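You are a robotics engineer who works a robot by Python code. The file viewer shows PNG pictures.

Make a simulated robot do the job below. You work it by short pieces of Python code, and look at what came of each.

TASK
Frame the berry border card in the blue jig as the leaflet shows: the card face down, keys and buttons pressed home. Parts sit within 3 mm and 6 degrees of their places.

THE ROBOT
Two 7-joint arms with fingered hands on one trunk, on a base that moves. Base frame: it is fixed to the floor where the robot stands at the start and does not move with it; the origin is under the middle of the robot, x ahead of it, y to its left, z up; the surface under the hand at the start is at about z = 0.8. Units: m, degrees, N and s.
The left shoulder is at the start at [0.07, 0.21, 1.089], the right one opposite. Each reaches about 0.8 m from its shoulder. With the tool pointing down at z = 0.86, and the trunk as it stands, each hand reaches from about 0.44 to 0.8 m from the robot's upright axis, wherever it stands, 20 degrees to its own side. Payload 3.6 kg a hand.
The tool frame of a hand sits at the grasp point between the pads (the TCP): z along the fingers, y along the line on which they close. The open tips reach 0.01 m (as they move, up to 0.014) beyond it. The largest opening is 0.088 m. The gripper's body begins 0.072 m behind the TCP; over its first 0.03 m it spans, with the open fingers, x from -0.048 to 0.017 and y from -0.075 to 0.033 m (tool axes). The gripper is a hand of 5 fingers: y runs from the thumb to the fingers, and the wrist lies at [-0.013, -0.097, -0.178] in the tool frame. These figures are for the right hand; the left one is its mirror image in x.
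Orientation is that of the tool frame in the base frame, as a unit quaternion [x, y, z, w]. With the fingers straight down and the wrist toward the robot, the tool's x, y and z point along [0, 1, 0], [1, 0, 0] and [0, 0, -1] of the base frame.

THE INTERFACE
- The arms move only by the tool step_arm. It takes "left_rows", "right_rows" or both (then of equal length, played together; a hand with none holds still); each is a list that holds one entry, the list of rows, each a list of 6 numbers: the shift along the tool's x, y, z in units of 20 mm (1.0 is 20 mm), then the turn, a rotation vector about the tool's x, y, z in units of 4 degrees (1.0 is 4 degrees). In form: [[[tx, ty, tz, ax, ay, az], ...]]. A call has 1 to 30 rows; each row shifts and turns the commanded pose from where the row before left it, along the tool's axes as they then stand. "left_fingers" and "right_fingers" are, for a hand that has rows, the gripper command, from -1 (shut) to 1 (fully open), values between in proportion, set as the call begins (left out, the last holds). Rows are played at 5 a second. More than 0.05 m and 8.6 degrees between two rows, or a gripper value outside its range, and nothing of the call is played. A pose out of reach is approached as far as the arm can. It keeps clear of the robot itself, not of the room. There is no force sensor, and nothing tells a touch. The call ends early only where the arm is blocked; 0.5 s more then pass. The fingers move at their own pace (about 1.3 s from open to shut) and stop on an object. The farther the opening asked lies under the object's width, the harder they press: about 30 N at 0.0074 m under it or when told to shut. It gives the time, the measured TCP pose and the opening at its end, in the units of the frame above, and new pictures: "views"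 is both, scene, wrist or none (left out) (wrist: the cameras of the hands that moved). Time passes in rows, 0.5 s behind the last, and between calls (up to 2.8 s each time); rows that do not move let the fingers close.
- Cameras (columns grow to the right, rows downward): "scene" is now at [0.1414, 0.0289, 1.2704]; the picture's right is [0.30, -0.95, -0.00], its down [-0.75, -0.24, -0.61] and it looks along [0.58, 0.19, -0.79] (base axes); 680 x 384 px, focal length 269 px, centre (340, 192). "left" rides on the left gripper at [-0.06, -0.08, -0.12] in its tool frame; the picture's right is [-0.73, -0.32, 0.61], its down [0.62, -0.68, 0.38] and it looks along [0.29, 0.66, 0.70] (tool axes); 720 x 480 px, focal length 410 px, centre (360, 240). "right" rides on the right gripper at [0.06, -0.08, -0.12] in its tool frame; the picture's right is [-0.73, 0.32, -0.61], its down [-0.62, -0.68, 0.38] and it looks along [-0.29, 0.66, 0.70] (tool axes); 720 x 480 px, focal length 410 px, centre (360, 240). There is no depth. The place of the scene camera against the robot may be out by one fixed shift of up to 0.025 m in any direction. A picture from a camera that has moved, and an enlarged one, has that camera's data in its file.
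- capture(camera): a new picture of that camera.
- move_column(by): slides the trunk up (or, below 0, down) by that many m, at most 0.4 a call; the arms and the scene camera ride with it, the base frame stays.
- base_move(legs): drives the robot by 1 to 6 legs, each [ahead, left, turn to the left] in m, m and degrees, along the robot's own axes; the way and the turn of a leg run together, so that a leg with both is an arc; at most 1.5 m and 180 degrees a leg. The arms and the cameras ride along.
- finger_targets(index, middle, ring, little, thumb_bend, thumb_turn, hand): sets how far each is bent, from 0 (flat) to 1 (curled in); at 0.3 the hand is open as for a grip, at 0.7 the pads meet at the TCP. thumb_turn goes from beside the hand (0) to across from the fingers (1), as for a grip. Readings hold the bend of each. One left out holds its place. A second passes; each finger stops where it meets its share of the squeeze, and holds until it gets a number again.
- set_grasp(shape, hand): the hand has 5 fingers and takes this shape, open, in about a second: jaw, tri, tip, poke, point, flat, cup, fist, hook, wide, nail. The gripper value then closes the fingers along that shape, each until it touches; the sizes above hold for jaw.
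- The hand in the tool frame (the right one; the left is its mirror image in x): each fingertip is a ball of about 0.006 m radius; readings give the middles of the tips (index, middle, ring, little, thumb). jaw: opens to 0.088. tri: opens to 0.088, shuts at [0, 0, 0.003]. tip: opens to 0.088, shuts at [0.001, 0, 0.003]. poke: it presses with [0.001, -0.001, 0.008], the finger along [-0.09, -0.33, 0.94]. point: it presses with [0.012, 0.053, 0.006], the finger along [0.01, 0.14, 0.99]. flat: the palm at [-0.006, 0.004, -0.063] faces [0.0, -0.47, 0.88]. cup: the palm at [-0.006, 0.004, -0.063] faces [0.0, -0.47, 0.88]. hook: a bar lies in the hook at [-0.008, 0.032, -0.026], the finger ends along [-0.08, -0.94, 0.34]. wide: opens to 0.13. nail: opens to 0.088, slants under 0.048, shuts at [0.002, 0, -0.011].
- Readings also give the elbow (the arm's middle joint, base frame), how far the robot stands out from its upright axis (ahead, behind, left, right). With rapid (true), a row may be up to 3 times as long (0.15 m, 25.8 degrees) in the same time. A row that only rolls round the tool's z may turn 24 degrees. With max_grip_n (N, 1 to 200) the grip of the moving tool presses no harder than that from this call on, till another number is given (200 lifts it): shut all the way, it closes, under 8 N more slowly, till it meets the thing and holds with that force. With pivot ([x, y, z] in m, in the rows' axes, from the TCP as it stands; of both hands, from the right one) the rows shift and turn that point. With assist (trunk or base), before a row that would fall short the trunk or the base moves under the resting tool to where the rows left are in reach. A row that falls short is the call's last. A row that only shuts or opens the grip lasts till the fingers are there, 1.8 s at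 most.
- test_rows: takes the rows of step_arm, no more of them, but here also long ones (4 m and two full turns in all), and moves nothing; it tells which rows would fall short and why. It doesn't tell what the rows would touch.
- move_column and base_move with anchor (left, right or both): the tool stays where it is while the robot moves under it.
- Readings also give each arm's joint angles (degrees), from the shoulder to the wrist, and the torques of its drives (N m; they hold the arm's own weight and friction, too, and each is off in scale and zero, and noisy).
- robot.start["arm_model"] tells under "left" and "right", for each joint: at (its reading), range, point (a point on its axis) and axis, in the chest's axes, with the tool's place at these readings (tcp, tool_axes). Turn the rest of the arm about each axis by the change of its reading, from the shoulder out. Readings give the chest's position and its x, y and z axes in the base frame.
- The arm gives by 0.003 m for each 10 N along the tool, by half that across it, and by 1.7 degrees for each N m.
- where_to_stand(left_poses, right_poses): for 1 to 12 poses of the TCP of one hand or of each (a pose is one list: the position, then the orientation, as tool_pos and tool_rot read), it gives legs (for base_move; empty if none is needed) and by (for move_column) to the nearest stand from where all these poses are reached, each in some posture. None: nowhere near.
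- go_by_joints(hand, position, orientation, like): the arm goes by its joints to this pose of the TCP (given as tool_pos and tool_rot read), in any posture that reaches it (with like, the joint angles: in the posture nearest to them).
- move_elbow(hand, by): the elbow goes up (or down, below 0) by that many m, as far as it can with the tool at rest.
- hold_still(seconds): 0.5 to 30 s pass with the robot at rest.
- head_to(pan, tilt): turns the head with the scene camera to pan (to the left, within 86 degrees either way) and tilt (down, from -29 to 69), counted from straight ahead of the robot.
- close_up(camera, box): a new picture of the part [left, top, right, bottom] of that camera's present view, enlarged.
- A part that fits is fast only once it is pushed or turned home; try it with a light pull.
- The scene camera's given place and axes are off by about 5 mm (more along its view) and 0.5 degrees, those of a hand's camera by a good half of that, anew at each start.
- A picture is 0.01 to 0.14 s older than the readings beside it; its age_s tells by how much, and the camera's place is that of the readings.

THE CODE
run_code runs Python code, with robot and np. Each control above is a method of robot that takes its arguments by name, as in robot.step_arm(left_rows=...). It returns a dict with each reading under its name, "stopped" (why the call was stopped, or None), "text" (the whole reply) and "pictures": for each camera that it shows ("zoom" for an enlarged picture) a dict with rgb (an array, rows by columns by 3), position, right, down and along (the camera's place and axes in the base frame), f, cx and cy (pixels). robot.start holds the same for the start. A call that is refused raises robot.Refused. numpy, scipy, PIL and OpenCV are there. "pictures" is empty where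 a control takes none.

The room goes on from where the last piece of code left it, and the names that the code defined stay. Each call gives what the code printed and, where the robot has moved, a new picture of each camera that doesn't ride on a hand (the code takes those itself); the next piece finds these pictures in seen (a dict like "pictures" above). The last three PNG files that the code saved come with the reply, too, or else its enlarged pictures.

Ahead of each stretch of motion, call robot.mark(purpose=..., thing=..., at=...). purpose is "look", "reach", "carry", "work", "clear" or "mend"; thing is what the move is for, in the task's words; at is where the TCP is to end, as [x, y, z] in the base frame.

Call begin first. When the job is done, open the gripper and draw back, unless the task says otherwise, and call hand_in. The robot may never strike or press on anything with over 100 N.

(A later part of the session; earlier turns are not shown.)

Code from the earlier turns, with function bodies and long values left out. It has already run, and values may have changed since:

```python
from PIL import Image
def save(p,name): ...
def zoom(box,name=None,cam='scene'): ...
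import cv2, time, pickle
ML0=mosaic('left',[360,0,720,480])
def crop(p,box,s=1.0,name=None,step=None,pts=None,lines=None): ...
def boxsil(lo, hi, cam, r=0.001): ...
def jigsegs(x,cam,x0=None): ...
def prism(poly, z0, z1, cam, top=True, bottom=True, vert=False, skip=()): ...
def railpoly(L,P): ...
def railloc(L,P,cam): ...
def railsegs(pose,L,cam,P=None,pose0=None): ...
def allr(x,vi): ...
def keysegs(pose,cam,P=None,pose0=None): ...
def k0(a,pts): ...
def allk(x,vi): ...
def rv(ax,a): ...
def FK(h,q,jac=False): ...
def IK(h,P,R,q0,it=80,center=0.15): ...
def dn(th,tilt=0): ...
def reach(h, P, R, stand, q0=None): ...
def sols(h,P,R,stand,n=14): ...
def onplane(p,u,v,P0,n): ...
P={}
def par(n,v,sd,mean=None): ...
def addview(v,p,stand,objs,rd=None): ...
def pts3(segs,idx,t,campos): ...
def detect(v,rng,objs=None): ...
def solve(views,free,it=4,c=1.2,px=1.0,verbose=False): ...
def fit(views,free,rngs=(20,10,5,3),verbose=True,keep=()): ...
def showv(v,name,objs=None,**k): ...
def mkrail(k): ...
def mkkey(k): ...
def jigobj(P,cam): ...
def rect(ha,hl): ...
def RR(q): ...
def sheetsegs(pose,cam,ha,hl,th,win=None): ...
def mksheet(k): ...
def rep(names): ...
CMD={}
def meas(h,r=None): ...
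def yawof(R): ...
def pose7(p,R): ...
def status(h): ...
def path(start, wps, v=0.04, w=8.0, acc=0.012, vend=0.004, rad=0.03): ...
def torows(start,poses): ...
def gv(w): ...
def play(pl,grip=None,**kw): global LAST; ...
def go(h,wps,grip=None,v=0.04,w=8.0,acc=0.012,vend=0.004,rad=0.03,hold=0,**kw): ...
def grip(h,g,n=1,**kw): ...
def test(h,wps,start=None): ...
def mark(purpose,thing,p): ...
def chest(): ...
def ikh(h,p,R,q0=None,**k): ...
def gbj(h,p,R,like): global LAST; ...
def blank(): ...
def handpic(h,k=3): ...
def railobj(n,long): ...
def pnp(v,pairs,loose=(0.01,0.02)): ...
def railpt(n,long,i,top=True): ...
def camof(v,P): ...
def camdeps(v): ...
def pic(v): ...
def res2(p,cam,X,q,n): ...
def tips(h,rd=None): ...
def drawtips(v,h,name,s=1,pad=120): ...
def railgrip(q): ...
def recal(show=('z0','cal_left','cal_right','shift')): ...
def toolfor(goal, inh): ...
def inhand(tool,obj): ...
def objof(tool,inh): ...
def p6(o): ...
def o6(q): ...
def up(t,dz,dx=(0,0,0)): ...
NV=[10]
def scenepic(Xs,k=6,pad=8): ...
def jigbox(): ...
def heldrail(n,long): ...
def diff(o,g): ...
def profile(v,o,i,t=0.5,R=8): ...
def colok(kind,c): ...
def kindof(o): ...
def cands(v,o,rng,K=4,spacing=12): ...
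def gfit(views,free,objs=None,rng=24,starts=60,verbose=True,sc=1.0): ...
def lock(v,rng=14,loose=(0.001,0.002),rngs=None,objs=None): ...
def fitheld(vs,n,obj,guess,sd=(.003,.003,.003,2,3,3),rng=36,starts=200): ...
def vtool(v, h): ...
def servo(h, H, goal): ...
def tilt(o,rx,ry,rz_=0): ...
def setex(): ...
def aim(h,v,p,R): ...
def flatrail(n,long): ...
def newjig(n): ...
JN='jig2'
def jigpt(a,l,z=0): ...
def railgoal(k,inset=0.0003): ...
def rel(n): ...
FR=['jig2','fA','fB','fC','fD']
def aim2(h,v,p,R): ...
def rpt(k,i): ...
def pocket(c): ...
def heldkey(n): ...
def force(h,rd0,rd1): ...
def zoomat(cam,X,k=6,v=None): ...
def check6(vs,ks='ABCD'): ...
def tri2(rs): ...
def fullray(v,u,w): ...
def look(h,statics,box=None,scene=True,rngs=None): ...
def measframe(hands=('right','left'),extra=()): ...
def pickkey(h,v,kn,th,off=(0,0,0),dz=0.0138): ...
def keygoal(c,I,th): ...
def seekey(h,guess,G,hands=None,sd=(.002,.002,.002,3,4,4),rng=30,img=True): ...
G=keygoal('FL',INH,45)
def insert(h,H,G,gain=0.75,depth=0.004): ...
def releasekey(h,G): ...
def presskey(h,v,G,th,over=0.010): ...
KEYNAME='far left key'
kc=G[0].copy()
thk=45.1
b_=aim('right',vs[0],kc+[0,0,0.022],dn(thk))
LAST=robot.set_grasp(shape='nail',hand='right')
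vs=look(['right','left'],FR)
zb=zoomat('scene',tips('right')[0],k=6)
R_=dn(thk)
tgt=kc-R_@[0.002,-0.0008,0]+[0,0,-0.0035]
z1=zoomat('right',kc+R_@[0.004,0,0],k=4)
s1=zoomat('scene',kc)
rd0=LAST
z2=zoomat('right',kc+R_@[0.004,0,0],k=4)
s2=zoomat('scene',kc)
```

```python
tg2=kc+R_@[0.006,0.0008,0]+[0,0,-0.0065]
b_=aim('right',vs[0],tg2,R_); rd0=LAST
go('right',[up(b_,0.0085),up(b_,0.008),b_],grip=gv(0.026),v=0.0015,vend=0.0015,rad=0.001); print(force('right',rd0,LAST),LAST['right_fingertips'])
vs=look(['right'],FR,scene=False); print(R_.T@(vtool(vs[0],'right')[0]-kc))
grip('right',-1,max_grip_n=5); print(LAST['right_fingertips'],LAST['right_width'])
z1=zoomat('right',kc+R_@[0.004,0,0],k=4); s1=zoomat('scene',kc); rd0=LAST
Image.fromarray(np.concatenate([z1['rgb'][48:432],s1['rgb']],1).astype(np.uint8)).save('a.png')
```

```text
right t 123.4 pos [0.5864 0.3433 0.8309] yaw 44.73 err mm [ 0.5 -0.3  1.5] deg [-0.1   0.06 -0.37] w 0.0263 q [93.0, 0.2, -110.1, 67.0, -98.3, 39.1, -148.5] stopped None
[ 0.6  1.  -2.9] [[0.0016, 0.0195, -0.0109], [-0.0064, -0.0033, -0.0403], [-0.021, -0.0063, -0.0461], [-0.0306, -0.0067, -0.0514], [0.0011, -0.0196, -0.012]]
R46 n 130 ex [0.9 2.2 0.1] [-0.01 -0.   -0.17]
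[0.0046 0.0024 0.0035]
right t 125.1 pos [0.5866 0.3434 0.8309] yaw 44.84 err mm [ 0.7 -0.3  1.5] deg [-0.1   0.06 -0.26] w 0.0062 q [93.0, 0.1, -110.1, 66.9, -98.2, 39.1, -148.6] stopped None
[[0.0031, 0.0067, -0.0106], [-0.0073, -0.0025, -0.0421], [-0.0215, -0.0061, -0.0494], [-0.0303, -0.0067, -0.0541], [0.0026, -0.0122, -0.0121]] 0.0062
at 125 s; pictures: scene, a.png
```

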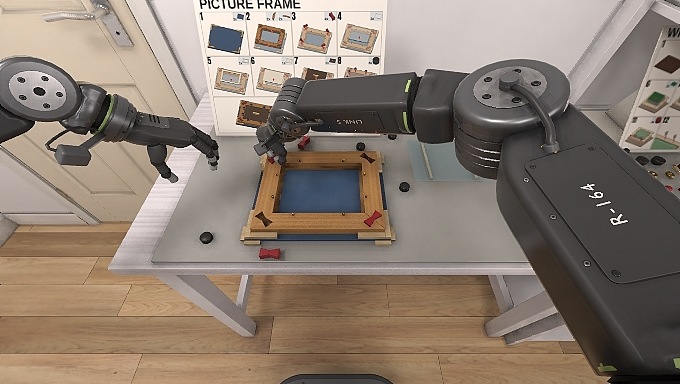

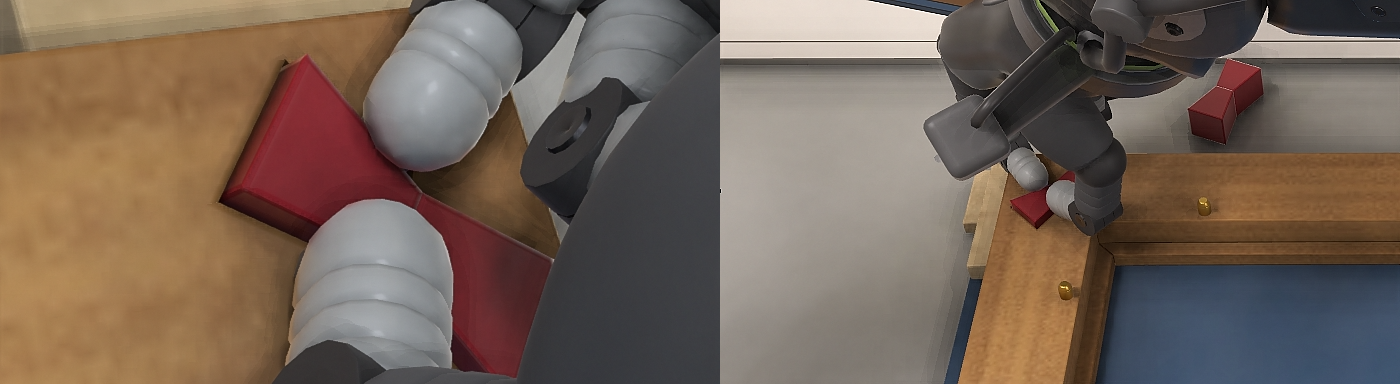

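```python
go('right',[up(CMD['right'],0.0048)],v=0.0016,vend=0.0015); print(force('right',rd0,LAST),LAST['right_fingertips'],meas('right')[0]-meas('right',rd0)[0])
z2=zoomat('right',kc+R_@[0.004,0,0],k=4); s2=zoomat('scene',kc)
Image.fromarray(np.concatenate([z2['rgb'][48:432],s2['rgb']],1).astype(np.uint8)).save('a.png')
```

```text
right t 126.2 pos [0.586  0.3423 0.8344] yaw 44.84 err mm [ 0.2 -1.3  0.2] deg [-0.1   0.06 -0.26] w 0.0059 q [93.5, 0.3, -109.9, 67.4, -98.0, 39.5, -148.6] stopped None
[-1.3 -0.7  1.6] [[0.0031, 0.0067, -0.0106], [-0.0067, -0.003, -0.045], [-0.0211, -0.0042, -0.0511], [-0.0299, -0.006, -0.0559], [0.0018, -0.011, -0.0121]] [-0.0005 -0.001   0.0035]
at 126 s; pictures: scene, a.png
```

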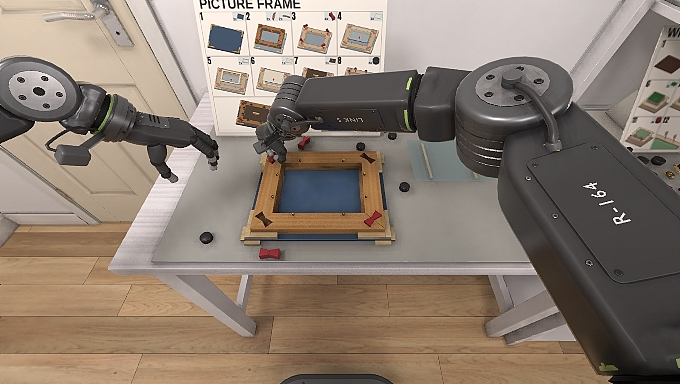

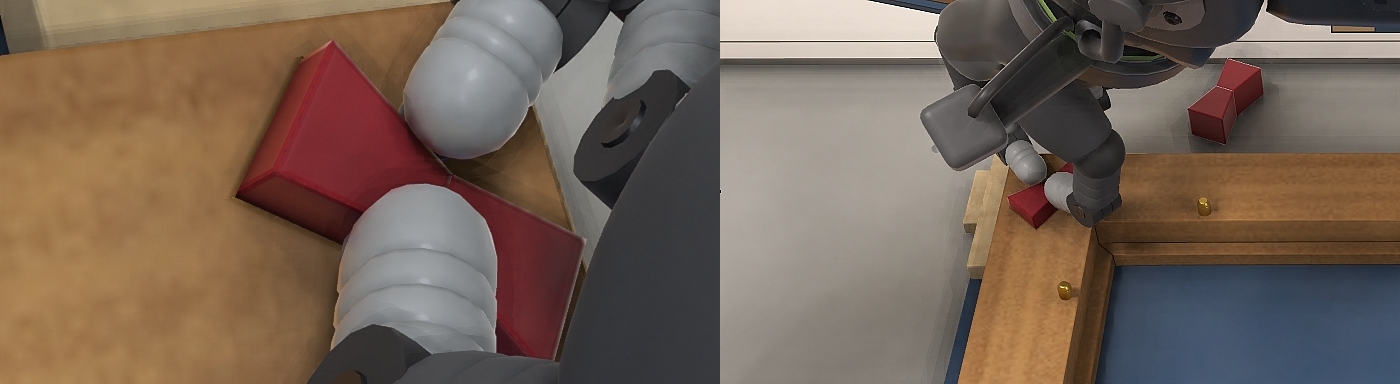

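```python
mark('mend','far left key',CMD['right'][0]+[0,0,0.012])
go('right',[up(CMD['right'],0.0115)],v=0.004,vend=0.002); print(LAST['right_fingertips'])
H,vs=seekey('right',up(G,0.003),G,sd=(.002,.002,.003,3,4,4),rng=40,hands=['right','left'])
showv(vs[0],'a.png',objs=['hk%d'%NV[0]],pad=110,maxw=700)
```

```text
right t 127.2 pos [0.5866 0.3443 0.8459] yaw 44.84 err mm [0.7 0.6 0.2] deg [-0.1   0.06 -0.26] w 0.0059 q [94.6, 0.6, -109.1, 67.8, -97.0, 40.5, -149.1] stopped None
[[0.0031, 0.0067, -0.0106], [-0.0067, -0.003, -0.045], [-0.0211, -0.0042, -0.0511], [-0.0299, -0.006, -0.0559], [0.0018, -0.011, -0.0121]]
R47 n 132 ex [-0.3  1.2 -0.4] [ 0.04  0.01 -0.14]
L47 n 478 ex [1.5 0.5 2.3] [-0.04  0.28 -0.15]
S47 n 610 ex [-0.7 -0.5  0.8] [ 0.08 -0.03  0.  ]
R47.hk47:51/53(0.2) S47.hk47:12/12(0.6)
hk47 [  0.5882   0.3415   0.837  134.7284   1.7296  -3.2163] sd [0.0002 0.0001 0.0003 0.2177 0.3144 0.253 ] vs guess [-0.71  1.23 -0.44 -0.38  1.73 -3.22]
  off mm [-0.71  1.23  2.56] deg [ 1.06  3.5  -0.38]
at 127 s; pictures: scene, a.png
```

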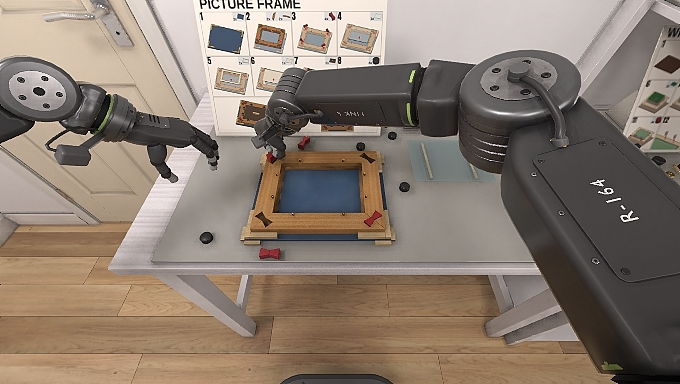

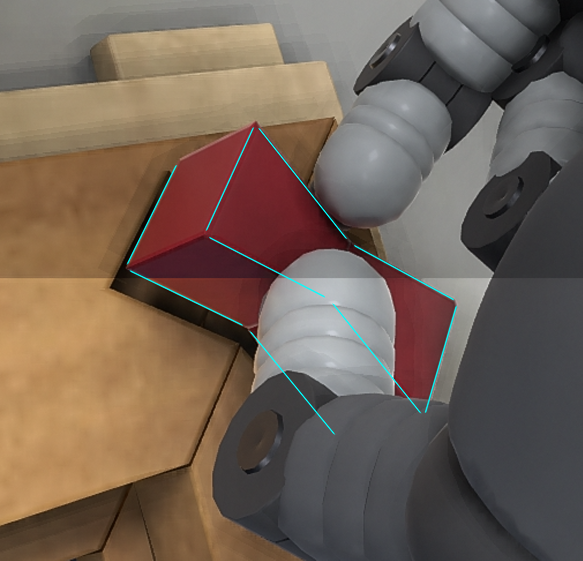

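```python
vs2=measframe(); G=keygoal('FL',inhand(meas('right'),H),45); 
H=fitheld(vs2,'hk48',heldkey('hk48'),H,sd=(.002,.002,.002,3,4,4),rng=16); diff(H,G); print(P[JN]); blank()
```

```text
R48 n 133 ex [-0.5  1.3 -0.4] [ 0.03 -0.05 -0.14]
L48 n 478 ex [1.5 0.5 2.4] [-0.03  0.29 -0.14]
S48 n 614 ex [-0.7 -0.5  0.9] [ 0.09 -0.02 -0.  ]
R48.jig2:33/35(0.1) R48.fA:76/76(0.3) R48.fD:27/33(0.7) L48.jig2:93/94(0.4) L48.fA:97/112(0.4) L48.fB:77/79(0.5) L48.fC:84/113(0.6) L48.fD:105/107(0.3) S48.jig2:123/131(0.2) S48.fA:117/124(0.1) S48.fB:107/127(0.2) S48.fC:110/128(0.3) S48.fD:115/122(0.5)
fA [ -0.4994 124.9424] -89.93
fB [   0.5317 -125.7686] 90.0
fC [-103.4995   -0.5009] 0.0
fD [103.0628  -0.3292] -179.7
NR gap 0.75 shear 0.63
NL gap 0.09 shear 0.13
FR gap 0.11 shear -0.08
FL gap 0.16 shear 0.25
FL gap 0.16 shear 0.25
R48.hk48:54/55(0.3) S48.hk48:12/12(0.4)
hk48 [  0.5873   0.341    0.8371 134.9203   1.8733  -3.5578] sd [0.0002 0.0001 0.0003 0.2155 0.3108 0.2501] vs guess [-0.88 -0.47  0.03  0.19  0.14 -0.34]
  off mm [-0.83  1.17  2.59] deg [ 1.19  3.84 -0.19]
[0.5078 0.2368 0.1142]
at 127 s; pictures: none, as the robot has not moved
```

```python
G2=(H[0]+(G[0]-H[0])*[.8,.8,1],G[1])
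go('right',[servo('right',H,up(G2,0.0012))],v=0.002,w=1.5,vend=0.001)
H,vs=seekey('right',up(G,0.0012),G,rng=24)
```

```text
right t 128.2 pos [0.5863 0.342  0.8446] yaw 45.33 err mm [ 0.3 -0.9  0.5] deg [-0.04  0.2  -0.01] w 0.0059 q [96.0, 0.8, -111.5, 71.3, -103.6, 39.0, -142.9] stopped None
R49 n 138 ex [ 0.3  1.6 -0.3] [-0.11  0.21  0.04]
S49 n 615 ex [-0.1 -0.  -0. ] [ 0.02 -0.04 -0.  ]
R49.hk49:46/48(0.4) S49.hk49:11/11(0.4)
hk49 [  0.5868   0.3404   0.8357 135.3508   0.1639  -1.8812] sd [0.0003 0.0001 0.0003 0.2635 0.3262 0.2866] vs guess [-1.34  0.53  0.01  0.24  0.16 -1.88]
  off mm [-1.34  0.53  1.21] deg [1.21 1.45 0.24]
at 128 s; pictures: scene, a.png
```

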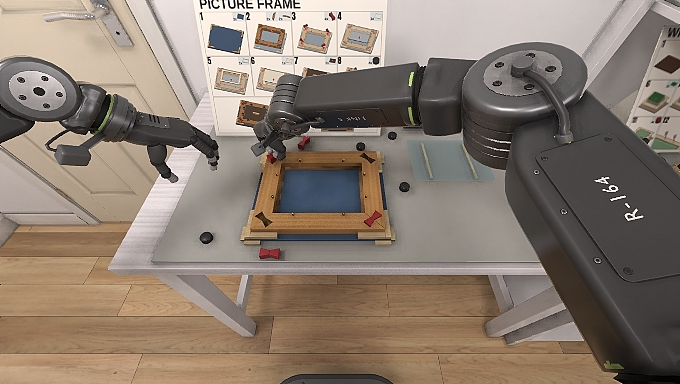

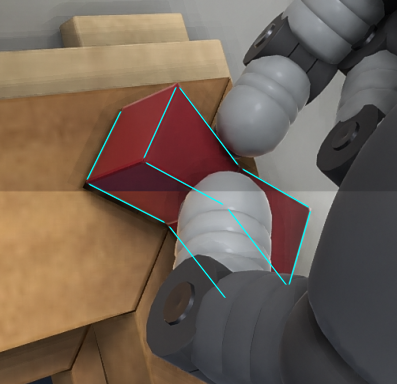

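```python
rd0=LAST
insert('right',H,G,gain=0.85,depth=0.006); print(force('right',rd0,LAST))
H,vs=seekey('right',up(G,-0.005),G,sd=(.001,.001,.004,3,4,4),rng=50)
```

```text
right t 129.7 pos [0.5877 0.3413 0.8384] yaw 45.02 err mm [ 0.9 -1.3  1.5] deg [-0.07 -0.15 -0.16] w 0.0044 q [95.9, -0.1, -112.9, 71.3, -106.9, 39.1, -140.1] stopped None
[-0.1  0.1 -1.2]
R50 n 120 ex [0.9 0.7 0.5] [-0.23  0.28 -0.03]
S50 n 609 ex [-0.1 -0.1 -0. ] [ 0.02 -0.04  0.  ]
R50.hk50:34/34(0.1) S50.hk50:5/7(0.2)
hk50 [  0.5877   0.3404   0.8286 135.9773  -4.1124  -1.0772] sd [0.0007 0.0001 0.0005 0.3006 0.6231 0.4196] vs guess [-0.38  0.56 -0.85  0.86 -4.11 -1.08]
  off mm [-0.38  0.56 -5.85] deg [ 3.69 -2.11  0.86]
at 130 s; pictures: scene, a.png
```

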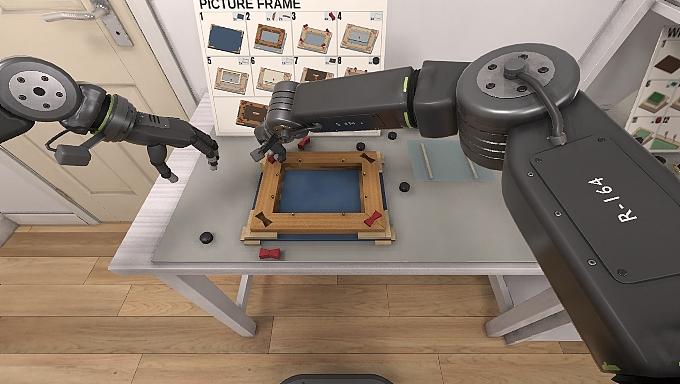

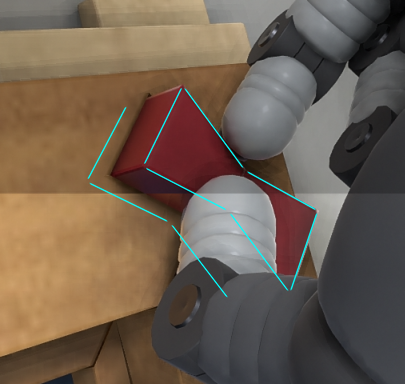

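```python
for dz in(-0.0045,-0.005):
    go('right',[up(CMD['right'],dz)],v=0.0012,vend=0.001); print(force('right',rd0,LAST),LAST['right_fingertips'][0],LAST['right_fingertips'][4])
    H,vs=seekey('right',up(G,-0.0105),G,sd=(.001,.001,.004,3,4,4),rng=40)
```

```text
right t 130.8 pos [0.5891 0.3414 0.834 ] yaw 45.02 err mm [ 2.3 -1.2  1.6] deg [-0.07 -0.15 -0.16] w 0.0045 q [95.5, -0.3, -113.1, 70.9, -107.2, 38.8, -140.1] stopped None
[ 3.3  3.9 -3.3] [0.0043, 0.0057, -0.0107] [0.0014, -0.0123, -0.0107]
R51 n 115 ex [0.9 1.9 0.2] [-0.24  0.18  0.02]
S51 n 608 ex [-0.2 -0.1  0. ] [ 0.02 -0.04  0.01]
R51.hk51:35/35(0.2) S51.hk51:6/7(0.3)
hk51 [  0.5882   0.3404   0.8244 135.6377  -4.0054  -1.0621] sd [0.0007 0.0001 0.0005 0.2932 0.614  0.4085] vs guess [ 0.14  0.6   0.42  0.52 -4.01 -1.06]
  off mm [  0.14   0.6  -10.08] deg [ 3.6  -2.06  0.52]
right t 132.3 pos [0.5881 0.3415 0.8302] yaw 44.91 err mm [ 1.2 -1.1  2.8] deg [-0.06 -0.15 -0.27] w 0.005 q [95.1, -0.4, -113.2, 70.6, -107.5, 38.6, -139.9] stopped None
[-0.8  1.3 -7.2] [0.0027, 0.0071, -0.0114] [0.002, -0.0116, -0.0117]
R52 n 112 ex [-0.7  1.9 -0.4] [-0.27  0.11 -0.04]
S52 n 605 ex [-0.1 -0.1  0.1] [ 0.02 -0.04  0.  ]
R52.hk52:33/35(0.3) S52.hk52:6/7(0.3)
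hk52 [  0.5879   0.34     0.8229 135.1555  -0.5164   0.8305] sd [0.0007 0.0001 0.0005 0.3976 0.5254 0.5672] vs guess [-0.17  0.13 -1.06  0.04 -0.52  0.83]
  off mm [ -0.17   0.13 -11.56] deg [-0.22 -0.95  0.04]
at 132 s; pictures: scene, a.png
```

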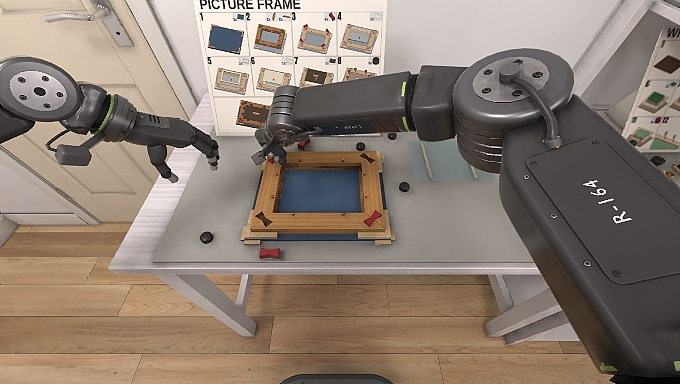

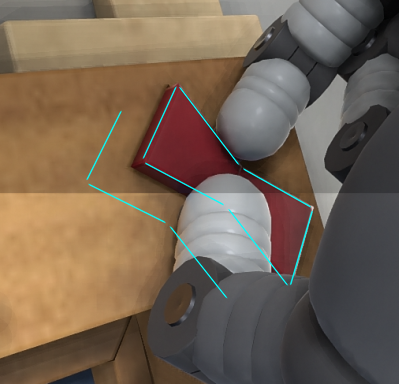

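```python
c0=CMD['right']
mark('work','far left key',c0[0])
go('right',[up(c0,-0.007)],v=0.003,vend=0.002,hold=2); print(force('right',rd0,LAST),LAST['right_fingertips'][0],LAST['right_fingertips'][4])
z1=zoomat('right',kc+R_@[0.004,0,0],k=4); s1=zoomat('scene',kc)
go('right',[up(c0,0.002),(c0[0]+[0,0,0.006],c0[1],0.0015)],v=0.004,vend=0.0015); print(force('right',rd0,LAST),LAST['right_fingertips'][0],LAST['right_fingertips'][4])
z2=zoomat('right',kc+R_@[0.004,0,0],k=4); s2=zoomat('scene',kc)
Image.fromarray(np.concatenate([np.concatenate([z1['rgb'][48:432],s1['rgb']],1),np.concatenate([z2['rgb'][48:432],s2['rgb']],1)],0).astype(np.uint8)).save('a.png')
```

```text
right t 133.4 pos [0.5881 0.3421 0.8294] yaw 44.92 err mm [ 1.3 -0.5  9. ] deg [ 0.19 -0.16 -0.26] w 0.0071 q [94.7, -0.6, -113.2, 70.1, -107.6, 38.3, -140.2] stopped None
[  1.1   4.6 -20.1] [0.0027, 0.0071, -0.0114] [0.002, -0.0116, -0.0117]
right t 135.3 pos [0.5878 0.3415 0.8341] yaw 45.02 err mm [ 0.9 -1.1  0.7] deg [-0.07 -0.15 -0.16] w 0.0029 q [95.5, -0.3, -113.0, 70.9, -107.2, 38.9, -140.1] stopped None
[ 0.   0.4 -0.1] [0.0032, 0.0062, -0.01] [0.001, -0.0113, -0.0107]
at 135 s; pictures: scene, a.png
```

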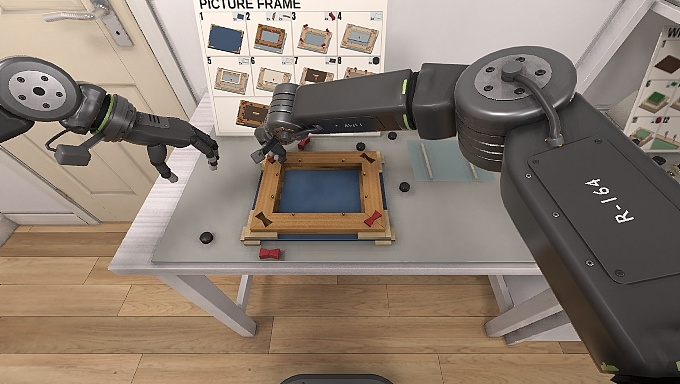

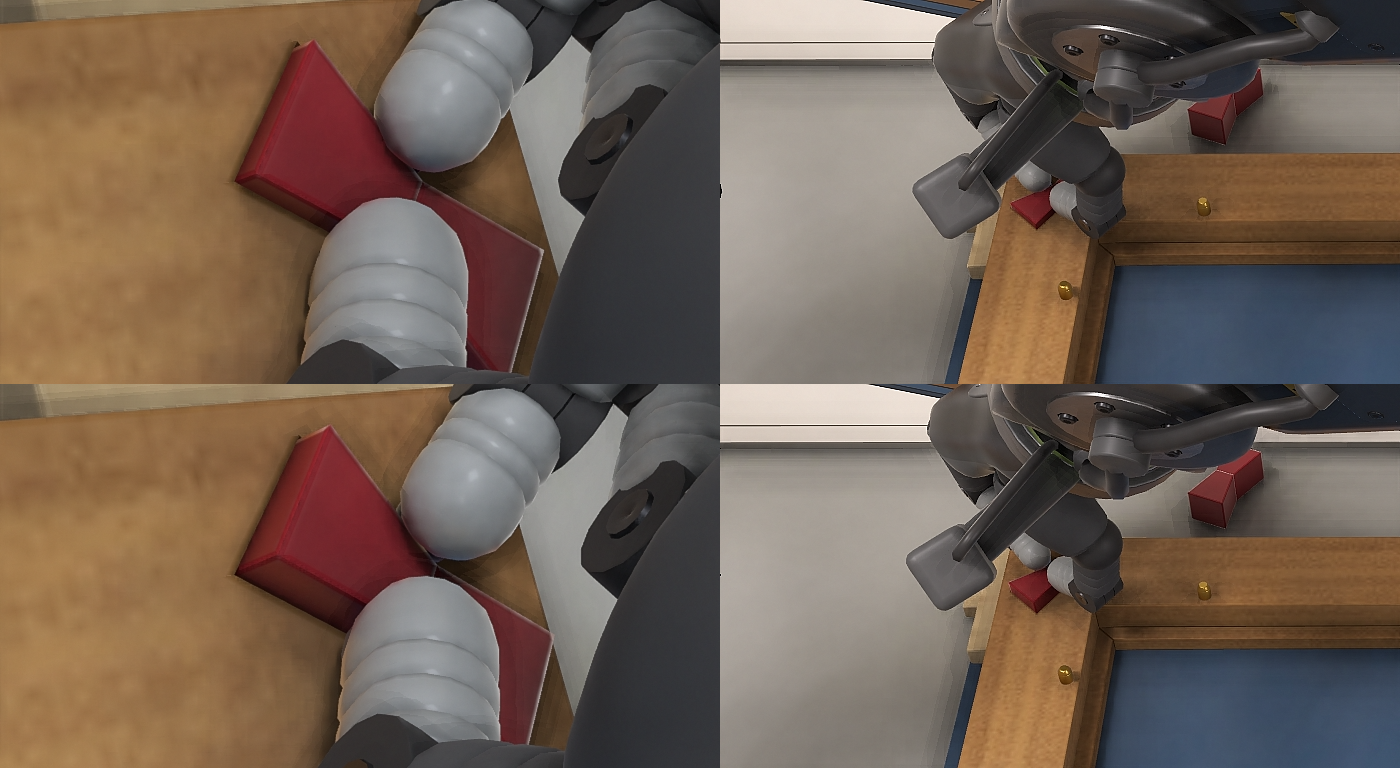

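```python
cn=c0   # nails on the wood beside the key, slight preload
Rn=cn[1]; ax=Rn[:,0]*[1,1,0]
go('right',[up(cn,0.002)],v=0.002,vend=0.002)
play({'right':[up(cn,0.0025),up(cn,0.003)]},{'right':gv(0.016)})
top_=(cn[0]-ax*0.0065+[0,0,0.009],Rn)
go('right',[up(cn,0.008),top_],v=0.004,rad=0.002)
grip('right',-1,max_grip_n=15); rd0=LAST; print(LAST['right_fingertips'])
go('right',[up(top_,-0.020)],v=0.004,vend=0.002,hold=3); print(force('right',rd0,LAST),LAST['right_fingertips'][0],LAST['right_fingertips'][4])
z1=zoomat('right',kc+R_@[0.004,0,0],k=4); s1=zoomat('scene',kc)
Image.fromarray(np.concatenate([z1['rgb'][48:432],s1['rgb']],1).astype(np.uint8)).save('a.png')
```

```text
right t 136.1 pos [0.5877 0.341  0.8318] yaw 45.02 err mm [ 0.8 -1.5  2.4] deg [-0.01 -0.05 -0.16] w 0.0032 q [95.2, -0.3, -113.1, 70.7, -107.5, 38.7, -140.0] stopped None
right t 137.8 pos [0.5875 0.3415 0.8312] yaw 45.02 err mm [ 0.6 -1.1  0.8] deg [-0.01 -0.05 -0.16] w 0.0162 q [95.2, -0.3, -113.2, 70.9, -107.7, 38.7, -139.7] stopped None
right t 139.0 pos [0.5914 0.3365 0.8359] yaw 45.02 err mm [-0.1 -1.5 -0.5] deg [-0.01 -0.05 -0.16] w 0.0159 q [95.7, 0.4, -112.7, 70.8, -106.4, 38.9, -141.4] stopped None
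right t 140.5 pos [0.5914 0.3362 0.8359] yaw 45.02 err mm [-0.  -1.8 -0.5] deg [-0.01 -0.05 -0.16] w 0.0 q [95.7, 0.4, -112.7, 70.8, -106.4, 38.9, -141.4] stopped None
[[0.0031, 0.0018, -0.0102], [-0.0079, -0.0034, -0.0413], [-0.0212, -0.0064, -0.0488], [-0.0311, -0.0075, -0.0531], [0.0022, -0.007, -0.0119]]
right t 142.4 pos [0.5912 0.3365 0.8314] yaw 44.90 err mm [-0.3 -1.5 15. ] deg [ 0.49 -0.34 -0.27] w 0.0016 q [94.3, 0.0, -112.9, 69.3, -106.8, 37.7, -141.8] stopped None
[  1.6   5.1 -31.5] [0.0039, 0.0019, -0.0132] [0.0022, -0.0061, -0.0134]
at 142 s; pictures: scene, a.png
```

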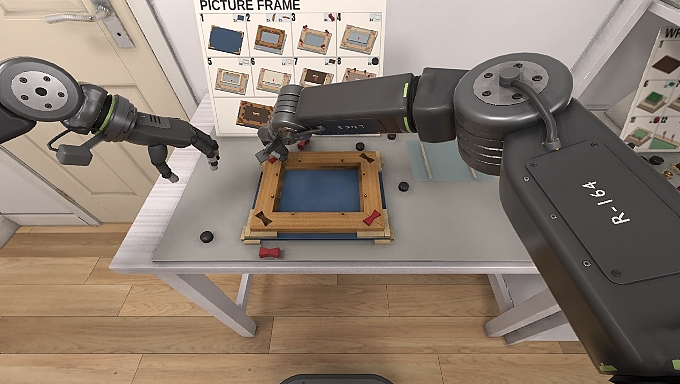

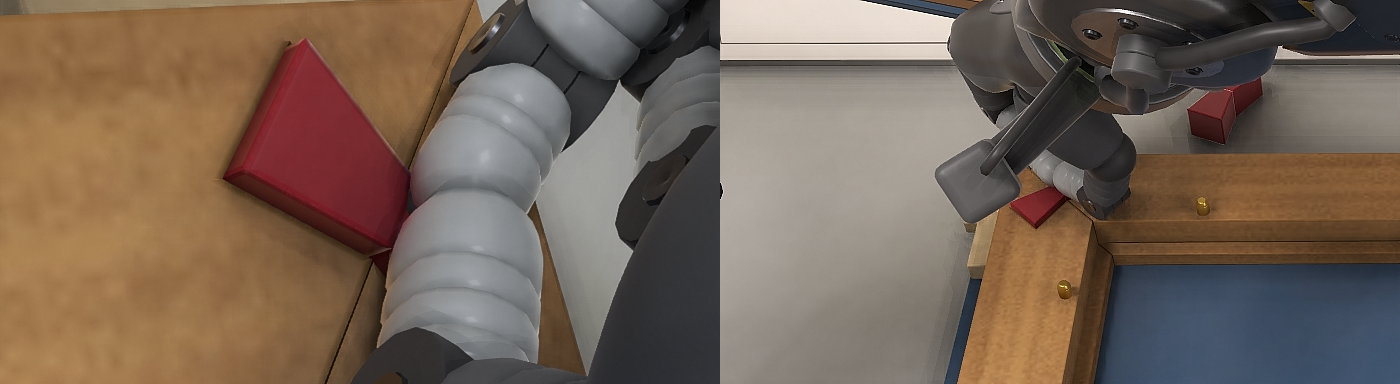

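```python
go('right',[top_],v=0.006)
rd0=LAST
go('right',[up(cn,0.006),up(cn,0.0055),up(cn,0.001)],grip=gv(0.024),v=0.0016,vend=0.0015,rad=0.001); print(force('right',rd0,LAST),LAST['right_fingertips'])
grip('right',-1,max_grip_n=5); print(LAST['right_fingertips'],LAST['right_width'])
z1=zoomat('right',kc+R_@[0.004,0,0],k=4); s1=zoomat('scene',kc); rd0=LAST
go('right',[up(cn,0.006)],v=0.0015,vend=0.0015); print(force('right',rd0,LAST),LAST['right_fingertips'][0],LAST['right_fingertips'][4])
z2=zoomat('right',kc+R_@[0.004,0,0],k=4); s2=zoomat('scene',kc)
Image.fromarray(np.concatenate([np.concatenate([z1['rgb'][48:432],s1['rgb']],1),np.concatenate([z2['rgb'][48:432],s2['rgb']],1)],0).astype(np.uint8)).save('a.png')
```

```text
right t 143.7 pos [0.5929 0.338  0.8385] yaw 45.02 err mm [ 1.5 -0.   2.1] deg [-0.07 -0.15 -0.16] w 0.0 q [95.5, 0.3, -112.5, 70.4, -106.2, 38.9, -141.8] stopped None
right t 145.8 pos [0.5883 0.3424 0.8313] yaw 45.03 err mm [ 1.5 -0.2  2.9] deg [ 0.03 -0.21 -0.16] w 0.0241 q [94.9, -0.4, -113.0, 70.4, -107.7, 38.7, -140.1] stopped None
[ 0.4  2.  -5.1] [[0.0017, 0.0178, -0.0105], [-0.0076, -0.0025, -0.0392], [-0.0207, -0.0067, -0.0468], [-0.0301, -0.0069, -0.0526], [0.0014, -0.0181, -0.0122]]
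right t 146.7 pos [0.5887 0.3429 0.8313] yaw 45.03 err mm [1.9 0.3 2.9] deg [ 0.03 -0.21 -0.16] w 0.0126 q [94.8, -0.5, -113.0, 70.3, -107.6, 38.7, -140.2] stopped None
[[0.0031, 0.0096, -0.0109], [-0.0076, -0.0025, -0.0392], [-0.0207, -0.0067, -0.0468], [-0.0301, -0.0069, -0.0526], [0.0012, -0.0137, -0.0122]] 0.0126
right t 148.1 pos [0.5887 0.3422 0.8348] yaw 45.02 err mm [ 1.8 -0.3  1.4] deg [-0.07 -0.15 -0.16] w 0.0042 q [95.3, -0.2, -112.8, 70.9, -107.4, 39.0, -140.2] stopped None
[ 1.4 -0.1  3.8] [0.0038, 0.0062, -0.01] [0.0019, -0.0113, -0.0127]
at 148 s; pictures: scene, a.png
```

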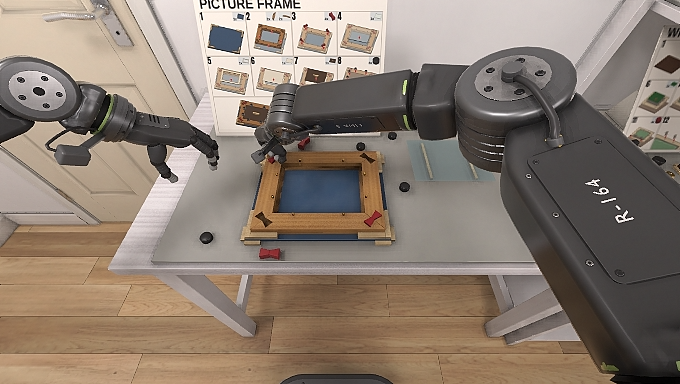

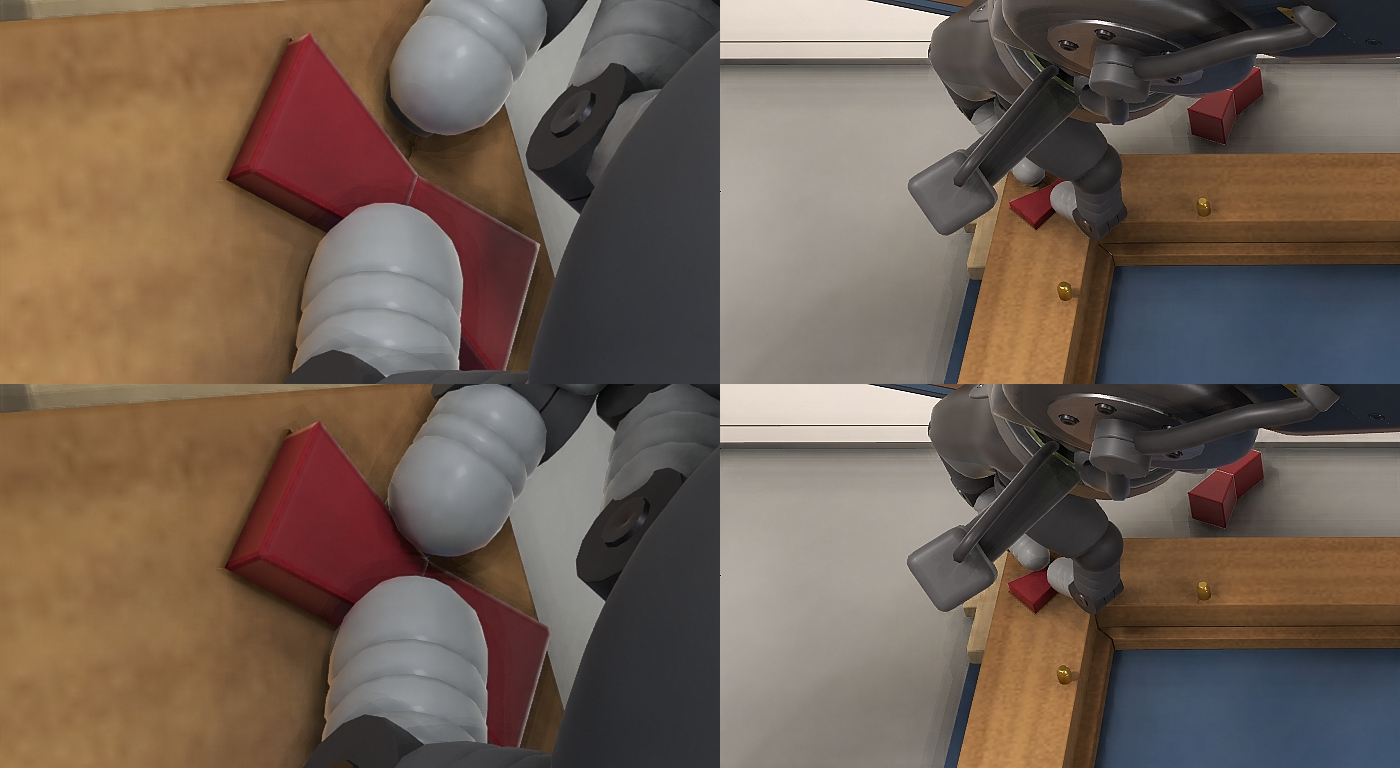

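```python
lf=lambda l,s: np.array([0.6913+s*0.652,l,0.8135+s*0.758])
z=zoomat('scene',lf(0.40,0.05),k=6); a=cv2.resize(z['rgb'].astype(np.uint8),None,fx=2,fy=2,interpolation=cv2.INTER_CUBIC); Image.fromarray(a).save('a.png')
crop(ML0,[100,250,1000,1250],1.1,'b.png')
pf=robot.capture(camera='right')['pictures']['right']; save(pf,'c.png')
```

```text
at 148 s; pictures: a.png, b.png, c.png
```

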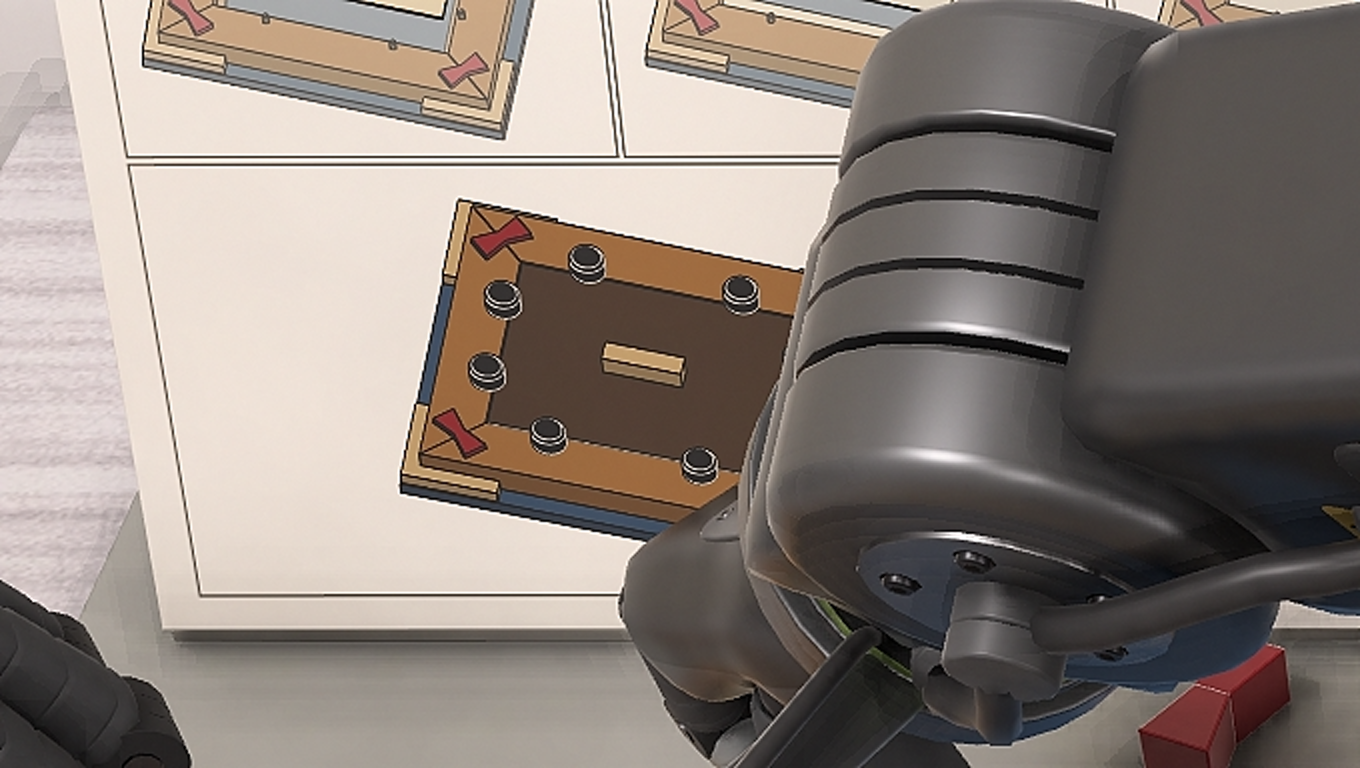

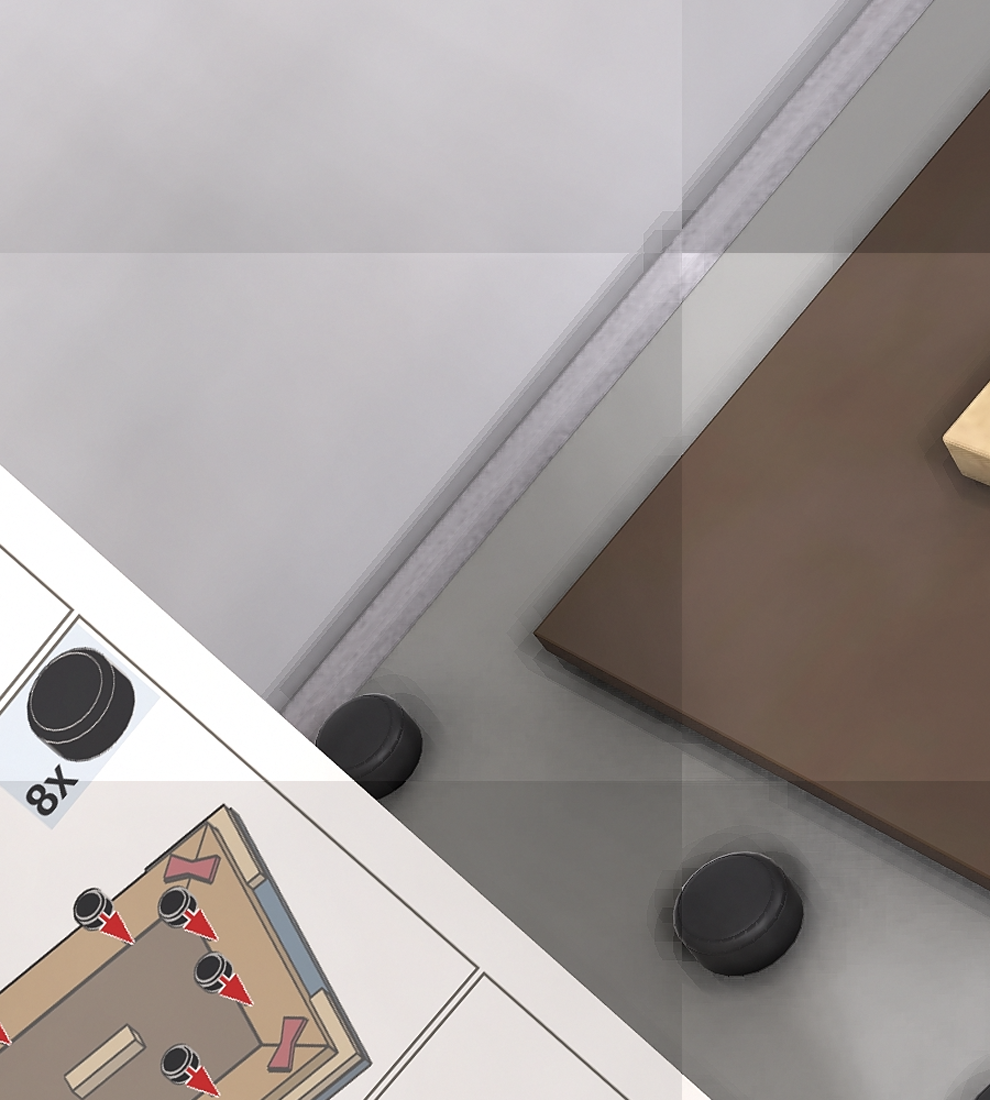

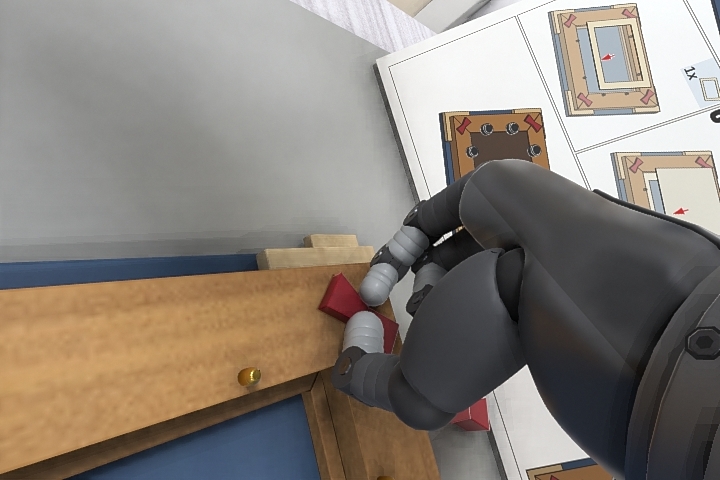

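```python
z=zoom([436,96,556,176],cam='right'); a=np.rot90(z['rgb'].astype(np.uint8),1); Image.fromarray(cv2.resize(np.ascontiguousarray(a),None,fx=1.5,fy=1.5,interpolation=cv2.INTER_CUBIC)).save('a.png')
H,vs=seekey('right',up(G,-0.009),G,sd=(.001,.001,.003,3,4,4),rng=40,img=False)
```

```text
R53 n 118 ex [ 0.3  0.5 -0.2] [ 0.02  0.02 -0.14]
S53 n 612 ex [ 0.   0.1 -0.3] [ 0.02 -0.05 -0.05]
R53.hk53:34/38(0.3) S53.hk53:6/7(0.3)
hk53 [  0.5873   0.3402   0.8258 135.4513  -1.0353   0.8788] sd [0.0006 0.0001 0.0005 0.2998 0.5063 0.4205] vs guess [-0.84  0.33  0.29  0.34 -1.04  0.88]
  off mm [-0.84  0.33 -8.71] deg [ 0.12 -1.35  0.34]
at 148 s; pictures: a.png
```

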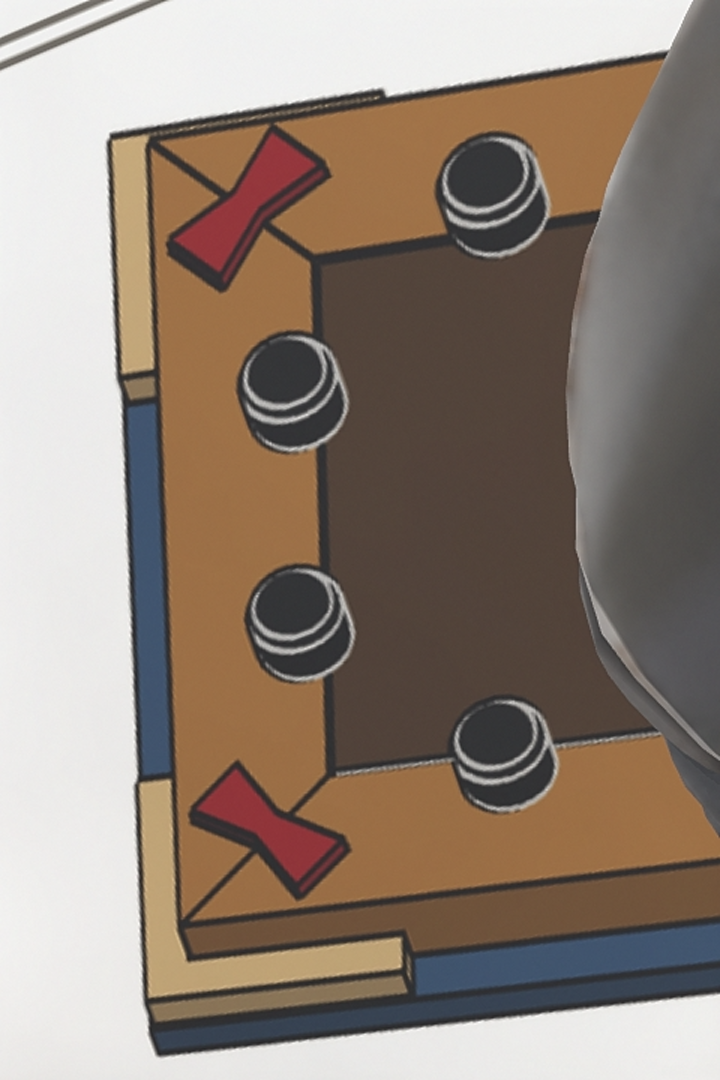

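```python
mark('mend','far left key',CMD['right'][0])
c0=CMD['right']
go('right',[up(c0,0.026)],v=0.008,vend=0.003,hold=2)
go('right',[up(c0,0.0115,(0.0004,-0.0002,0))],v=0.005,vend=0.0015)
vs2=measframe(); G=keygoal('FL',inhand(meas('right'),H),45)
H=fitheld(vs2,'hk54',heldkey('hk54'),up(G,0.003),sd=(.002,.002,.002,3,4,4),rng=30); diff(H,G); blank()
```

```text
right t 149.4 pos [0.5885 0.3412 0.8598] yaw 45.02 err mm [ 1.7 -1.4  0.4] deg [-0.07 -0.15 -0.16] w 0.0041 q [97.9, 0.6, -111.2, 72.2, -104.8, 41.0, -141.7] stopped None
right t 150.7 pos [0.5883 0.3423 0.8456] yaw 45.02 err mm [ 1.  -0.   0.7] deg [-0.07 -0.15 -0.16] w 0.0041 q [96.4, 0.2, -111.9, 71.4, -106.2, 40.0, -141.1] stopped None
R54 n 141 ex [-0.3  0.1  0.3] [-0.2   0.17  0.03]
L54 n 489 ex [ 1.1 -0.7  0.6] [-0.08  0.02 -0.12]
S54 n 622 ex [-0.  -0.1 -0.2] [ 0.03 -0.05 -0.03]
R54.jig2:32/34(0.3) R54.fA:75/75(0.4) R54.fD:31/35(0.4) L54.jig2:94/98(0.3) L54.fA:95/110(0.3) L54.fB:75/80(0.5) L54.fC:86/113(0.7) L54.fD:103/107(0.4) S54.jig2:124/131(0.2) S54.fA:120/125(0.1) S54.fB:108/129(0.2) S54.fC:106/129(0.3) S54.fD:115/121(0.6)
fA [ -0.4948 124.9711] -89.98
fB [   0.5436 -125.7783] 90.0
fC [-103.5126   -0.4929] -0.01
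fD [103.0815  -0.3066] -179.71
NR gap 0.78 shear 0.65
NL gap 0.15 shear 0.21
FR gap 0.12 shear -0.12
FL gap 0.16 shear 0.17
FL gap 0.16 shear 0.17
R54.hk54:55/56(0.2) S54.hk54:12/12(0.4)
hk54 [  0.5886   0.3405   0.8367 136.9904  -0.6533   1.71  ] sd [0.0003 0.0001 0.0002 0.2166 0.3062 0.2417] vs guess [ 0.53  0.54 -0.74  1.84 -0.65  1.71]
  off mm [0.53 0.54 2.26] deg [-0.72 -1.68  1.84]
at 151 s; pictures: scene
```

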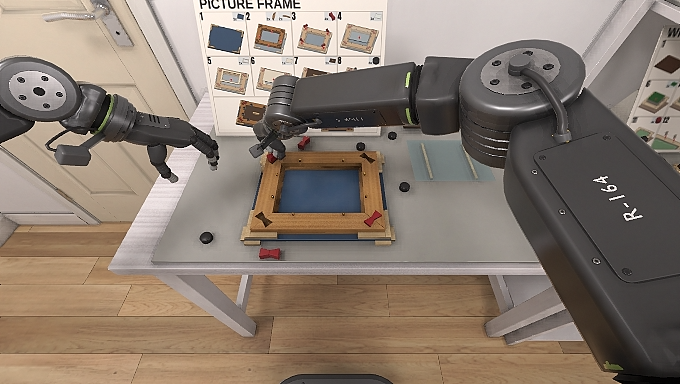

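```python
rd0=LAST
insert('right',H,G,gain=0.7,depth=0.0035); print(force('right',rd0,LAST))
H,vs=seekey('right',up(G,-0.003),G,sd=(.001,.001,.003,3,4,4),rng=40)
```

```text
right t 151.9 pos [0.5883 0.3414 0.8397] yaw 43.18 err mm [ 1.1 -0.5  0.5] deg [-0.    0.1  -0.11] w 0.0042 q [95.5, 0.1, -111.6, 70.3, -104.9, 40.2, -140.7] stopped None
[-0.7 -1.   0.7]
R55 n 141 ex [-0.   0.8  0.6] [-0.24  0.19 -0.11]
S55 n 621 ex [-0.1 -0.1 -0.2] [ 0.03 -0.06 -0.01]
R55.hk55:46/48(0.6) S55.hk55:6/8(0.6)
hk55 [  0.591    0.3398   0.8288 135.5597  -0.1561   1.5387] sd [0.0003 0.0001 0.0003 0.234  0.4882 0.2708] vs guess [ 2.95 -0.15 -2.72  0.41 -0.16  1.54]
  off mm [ 2.95 -0.15 -5.72] deg [-0.97 -1.2   0.41]
at 152 s; pictures: scene, a.png
```

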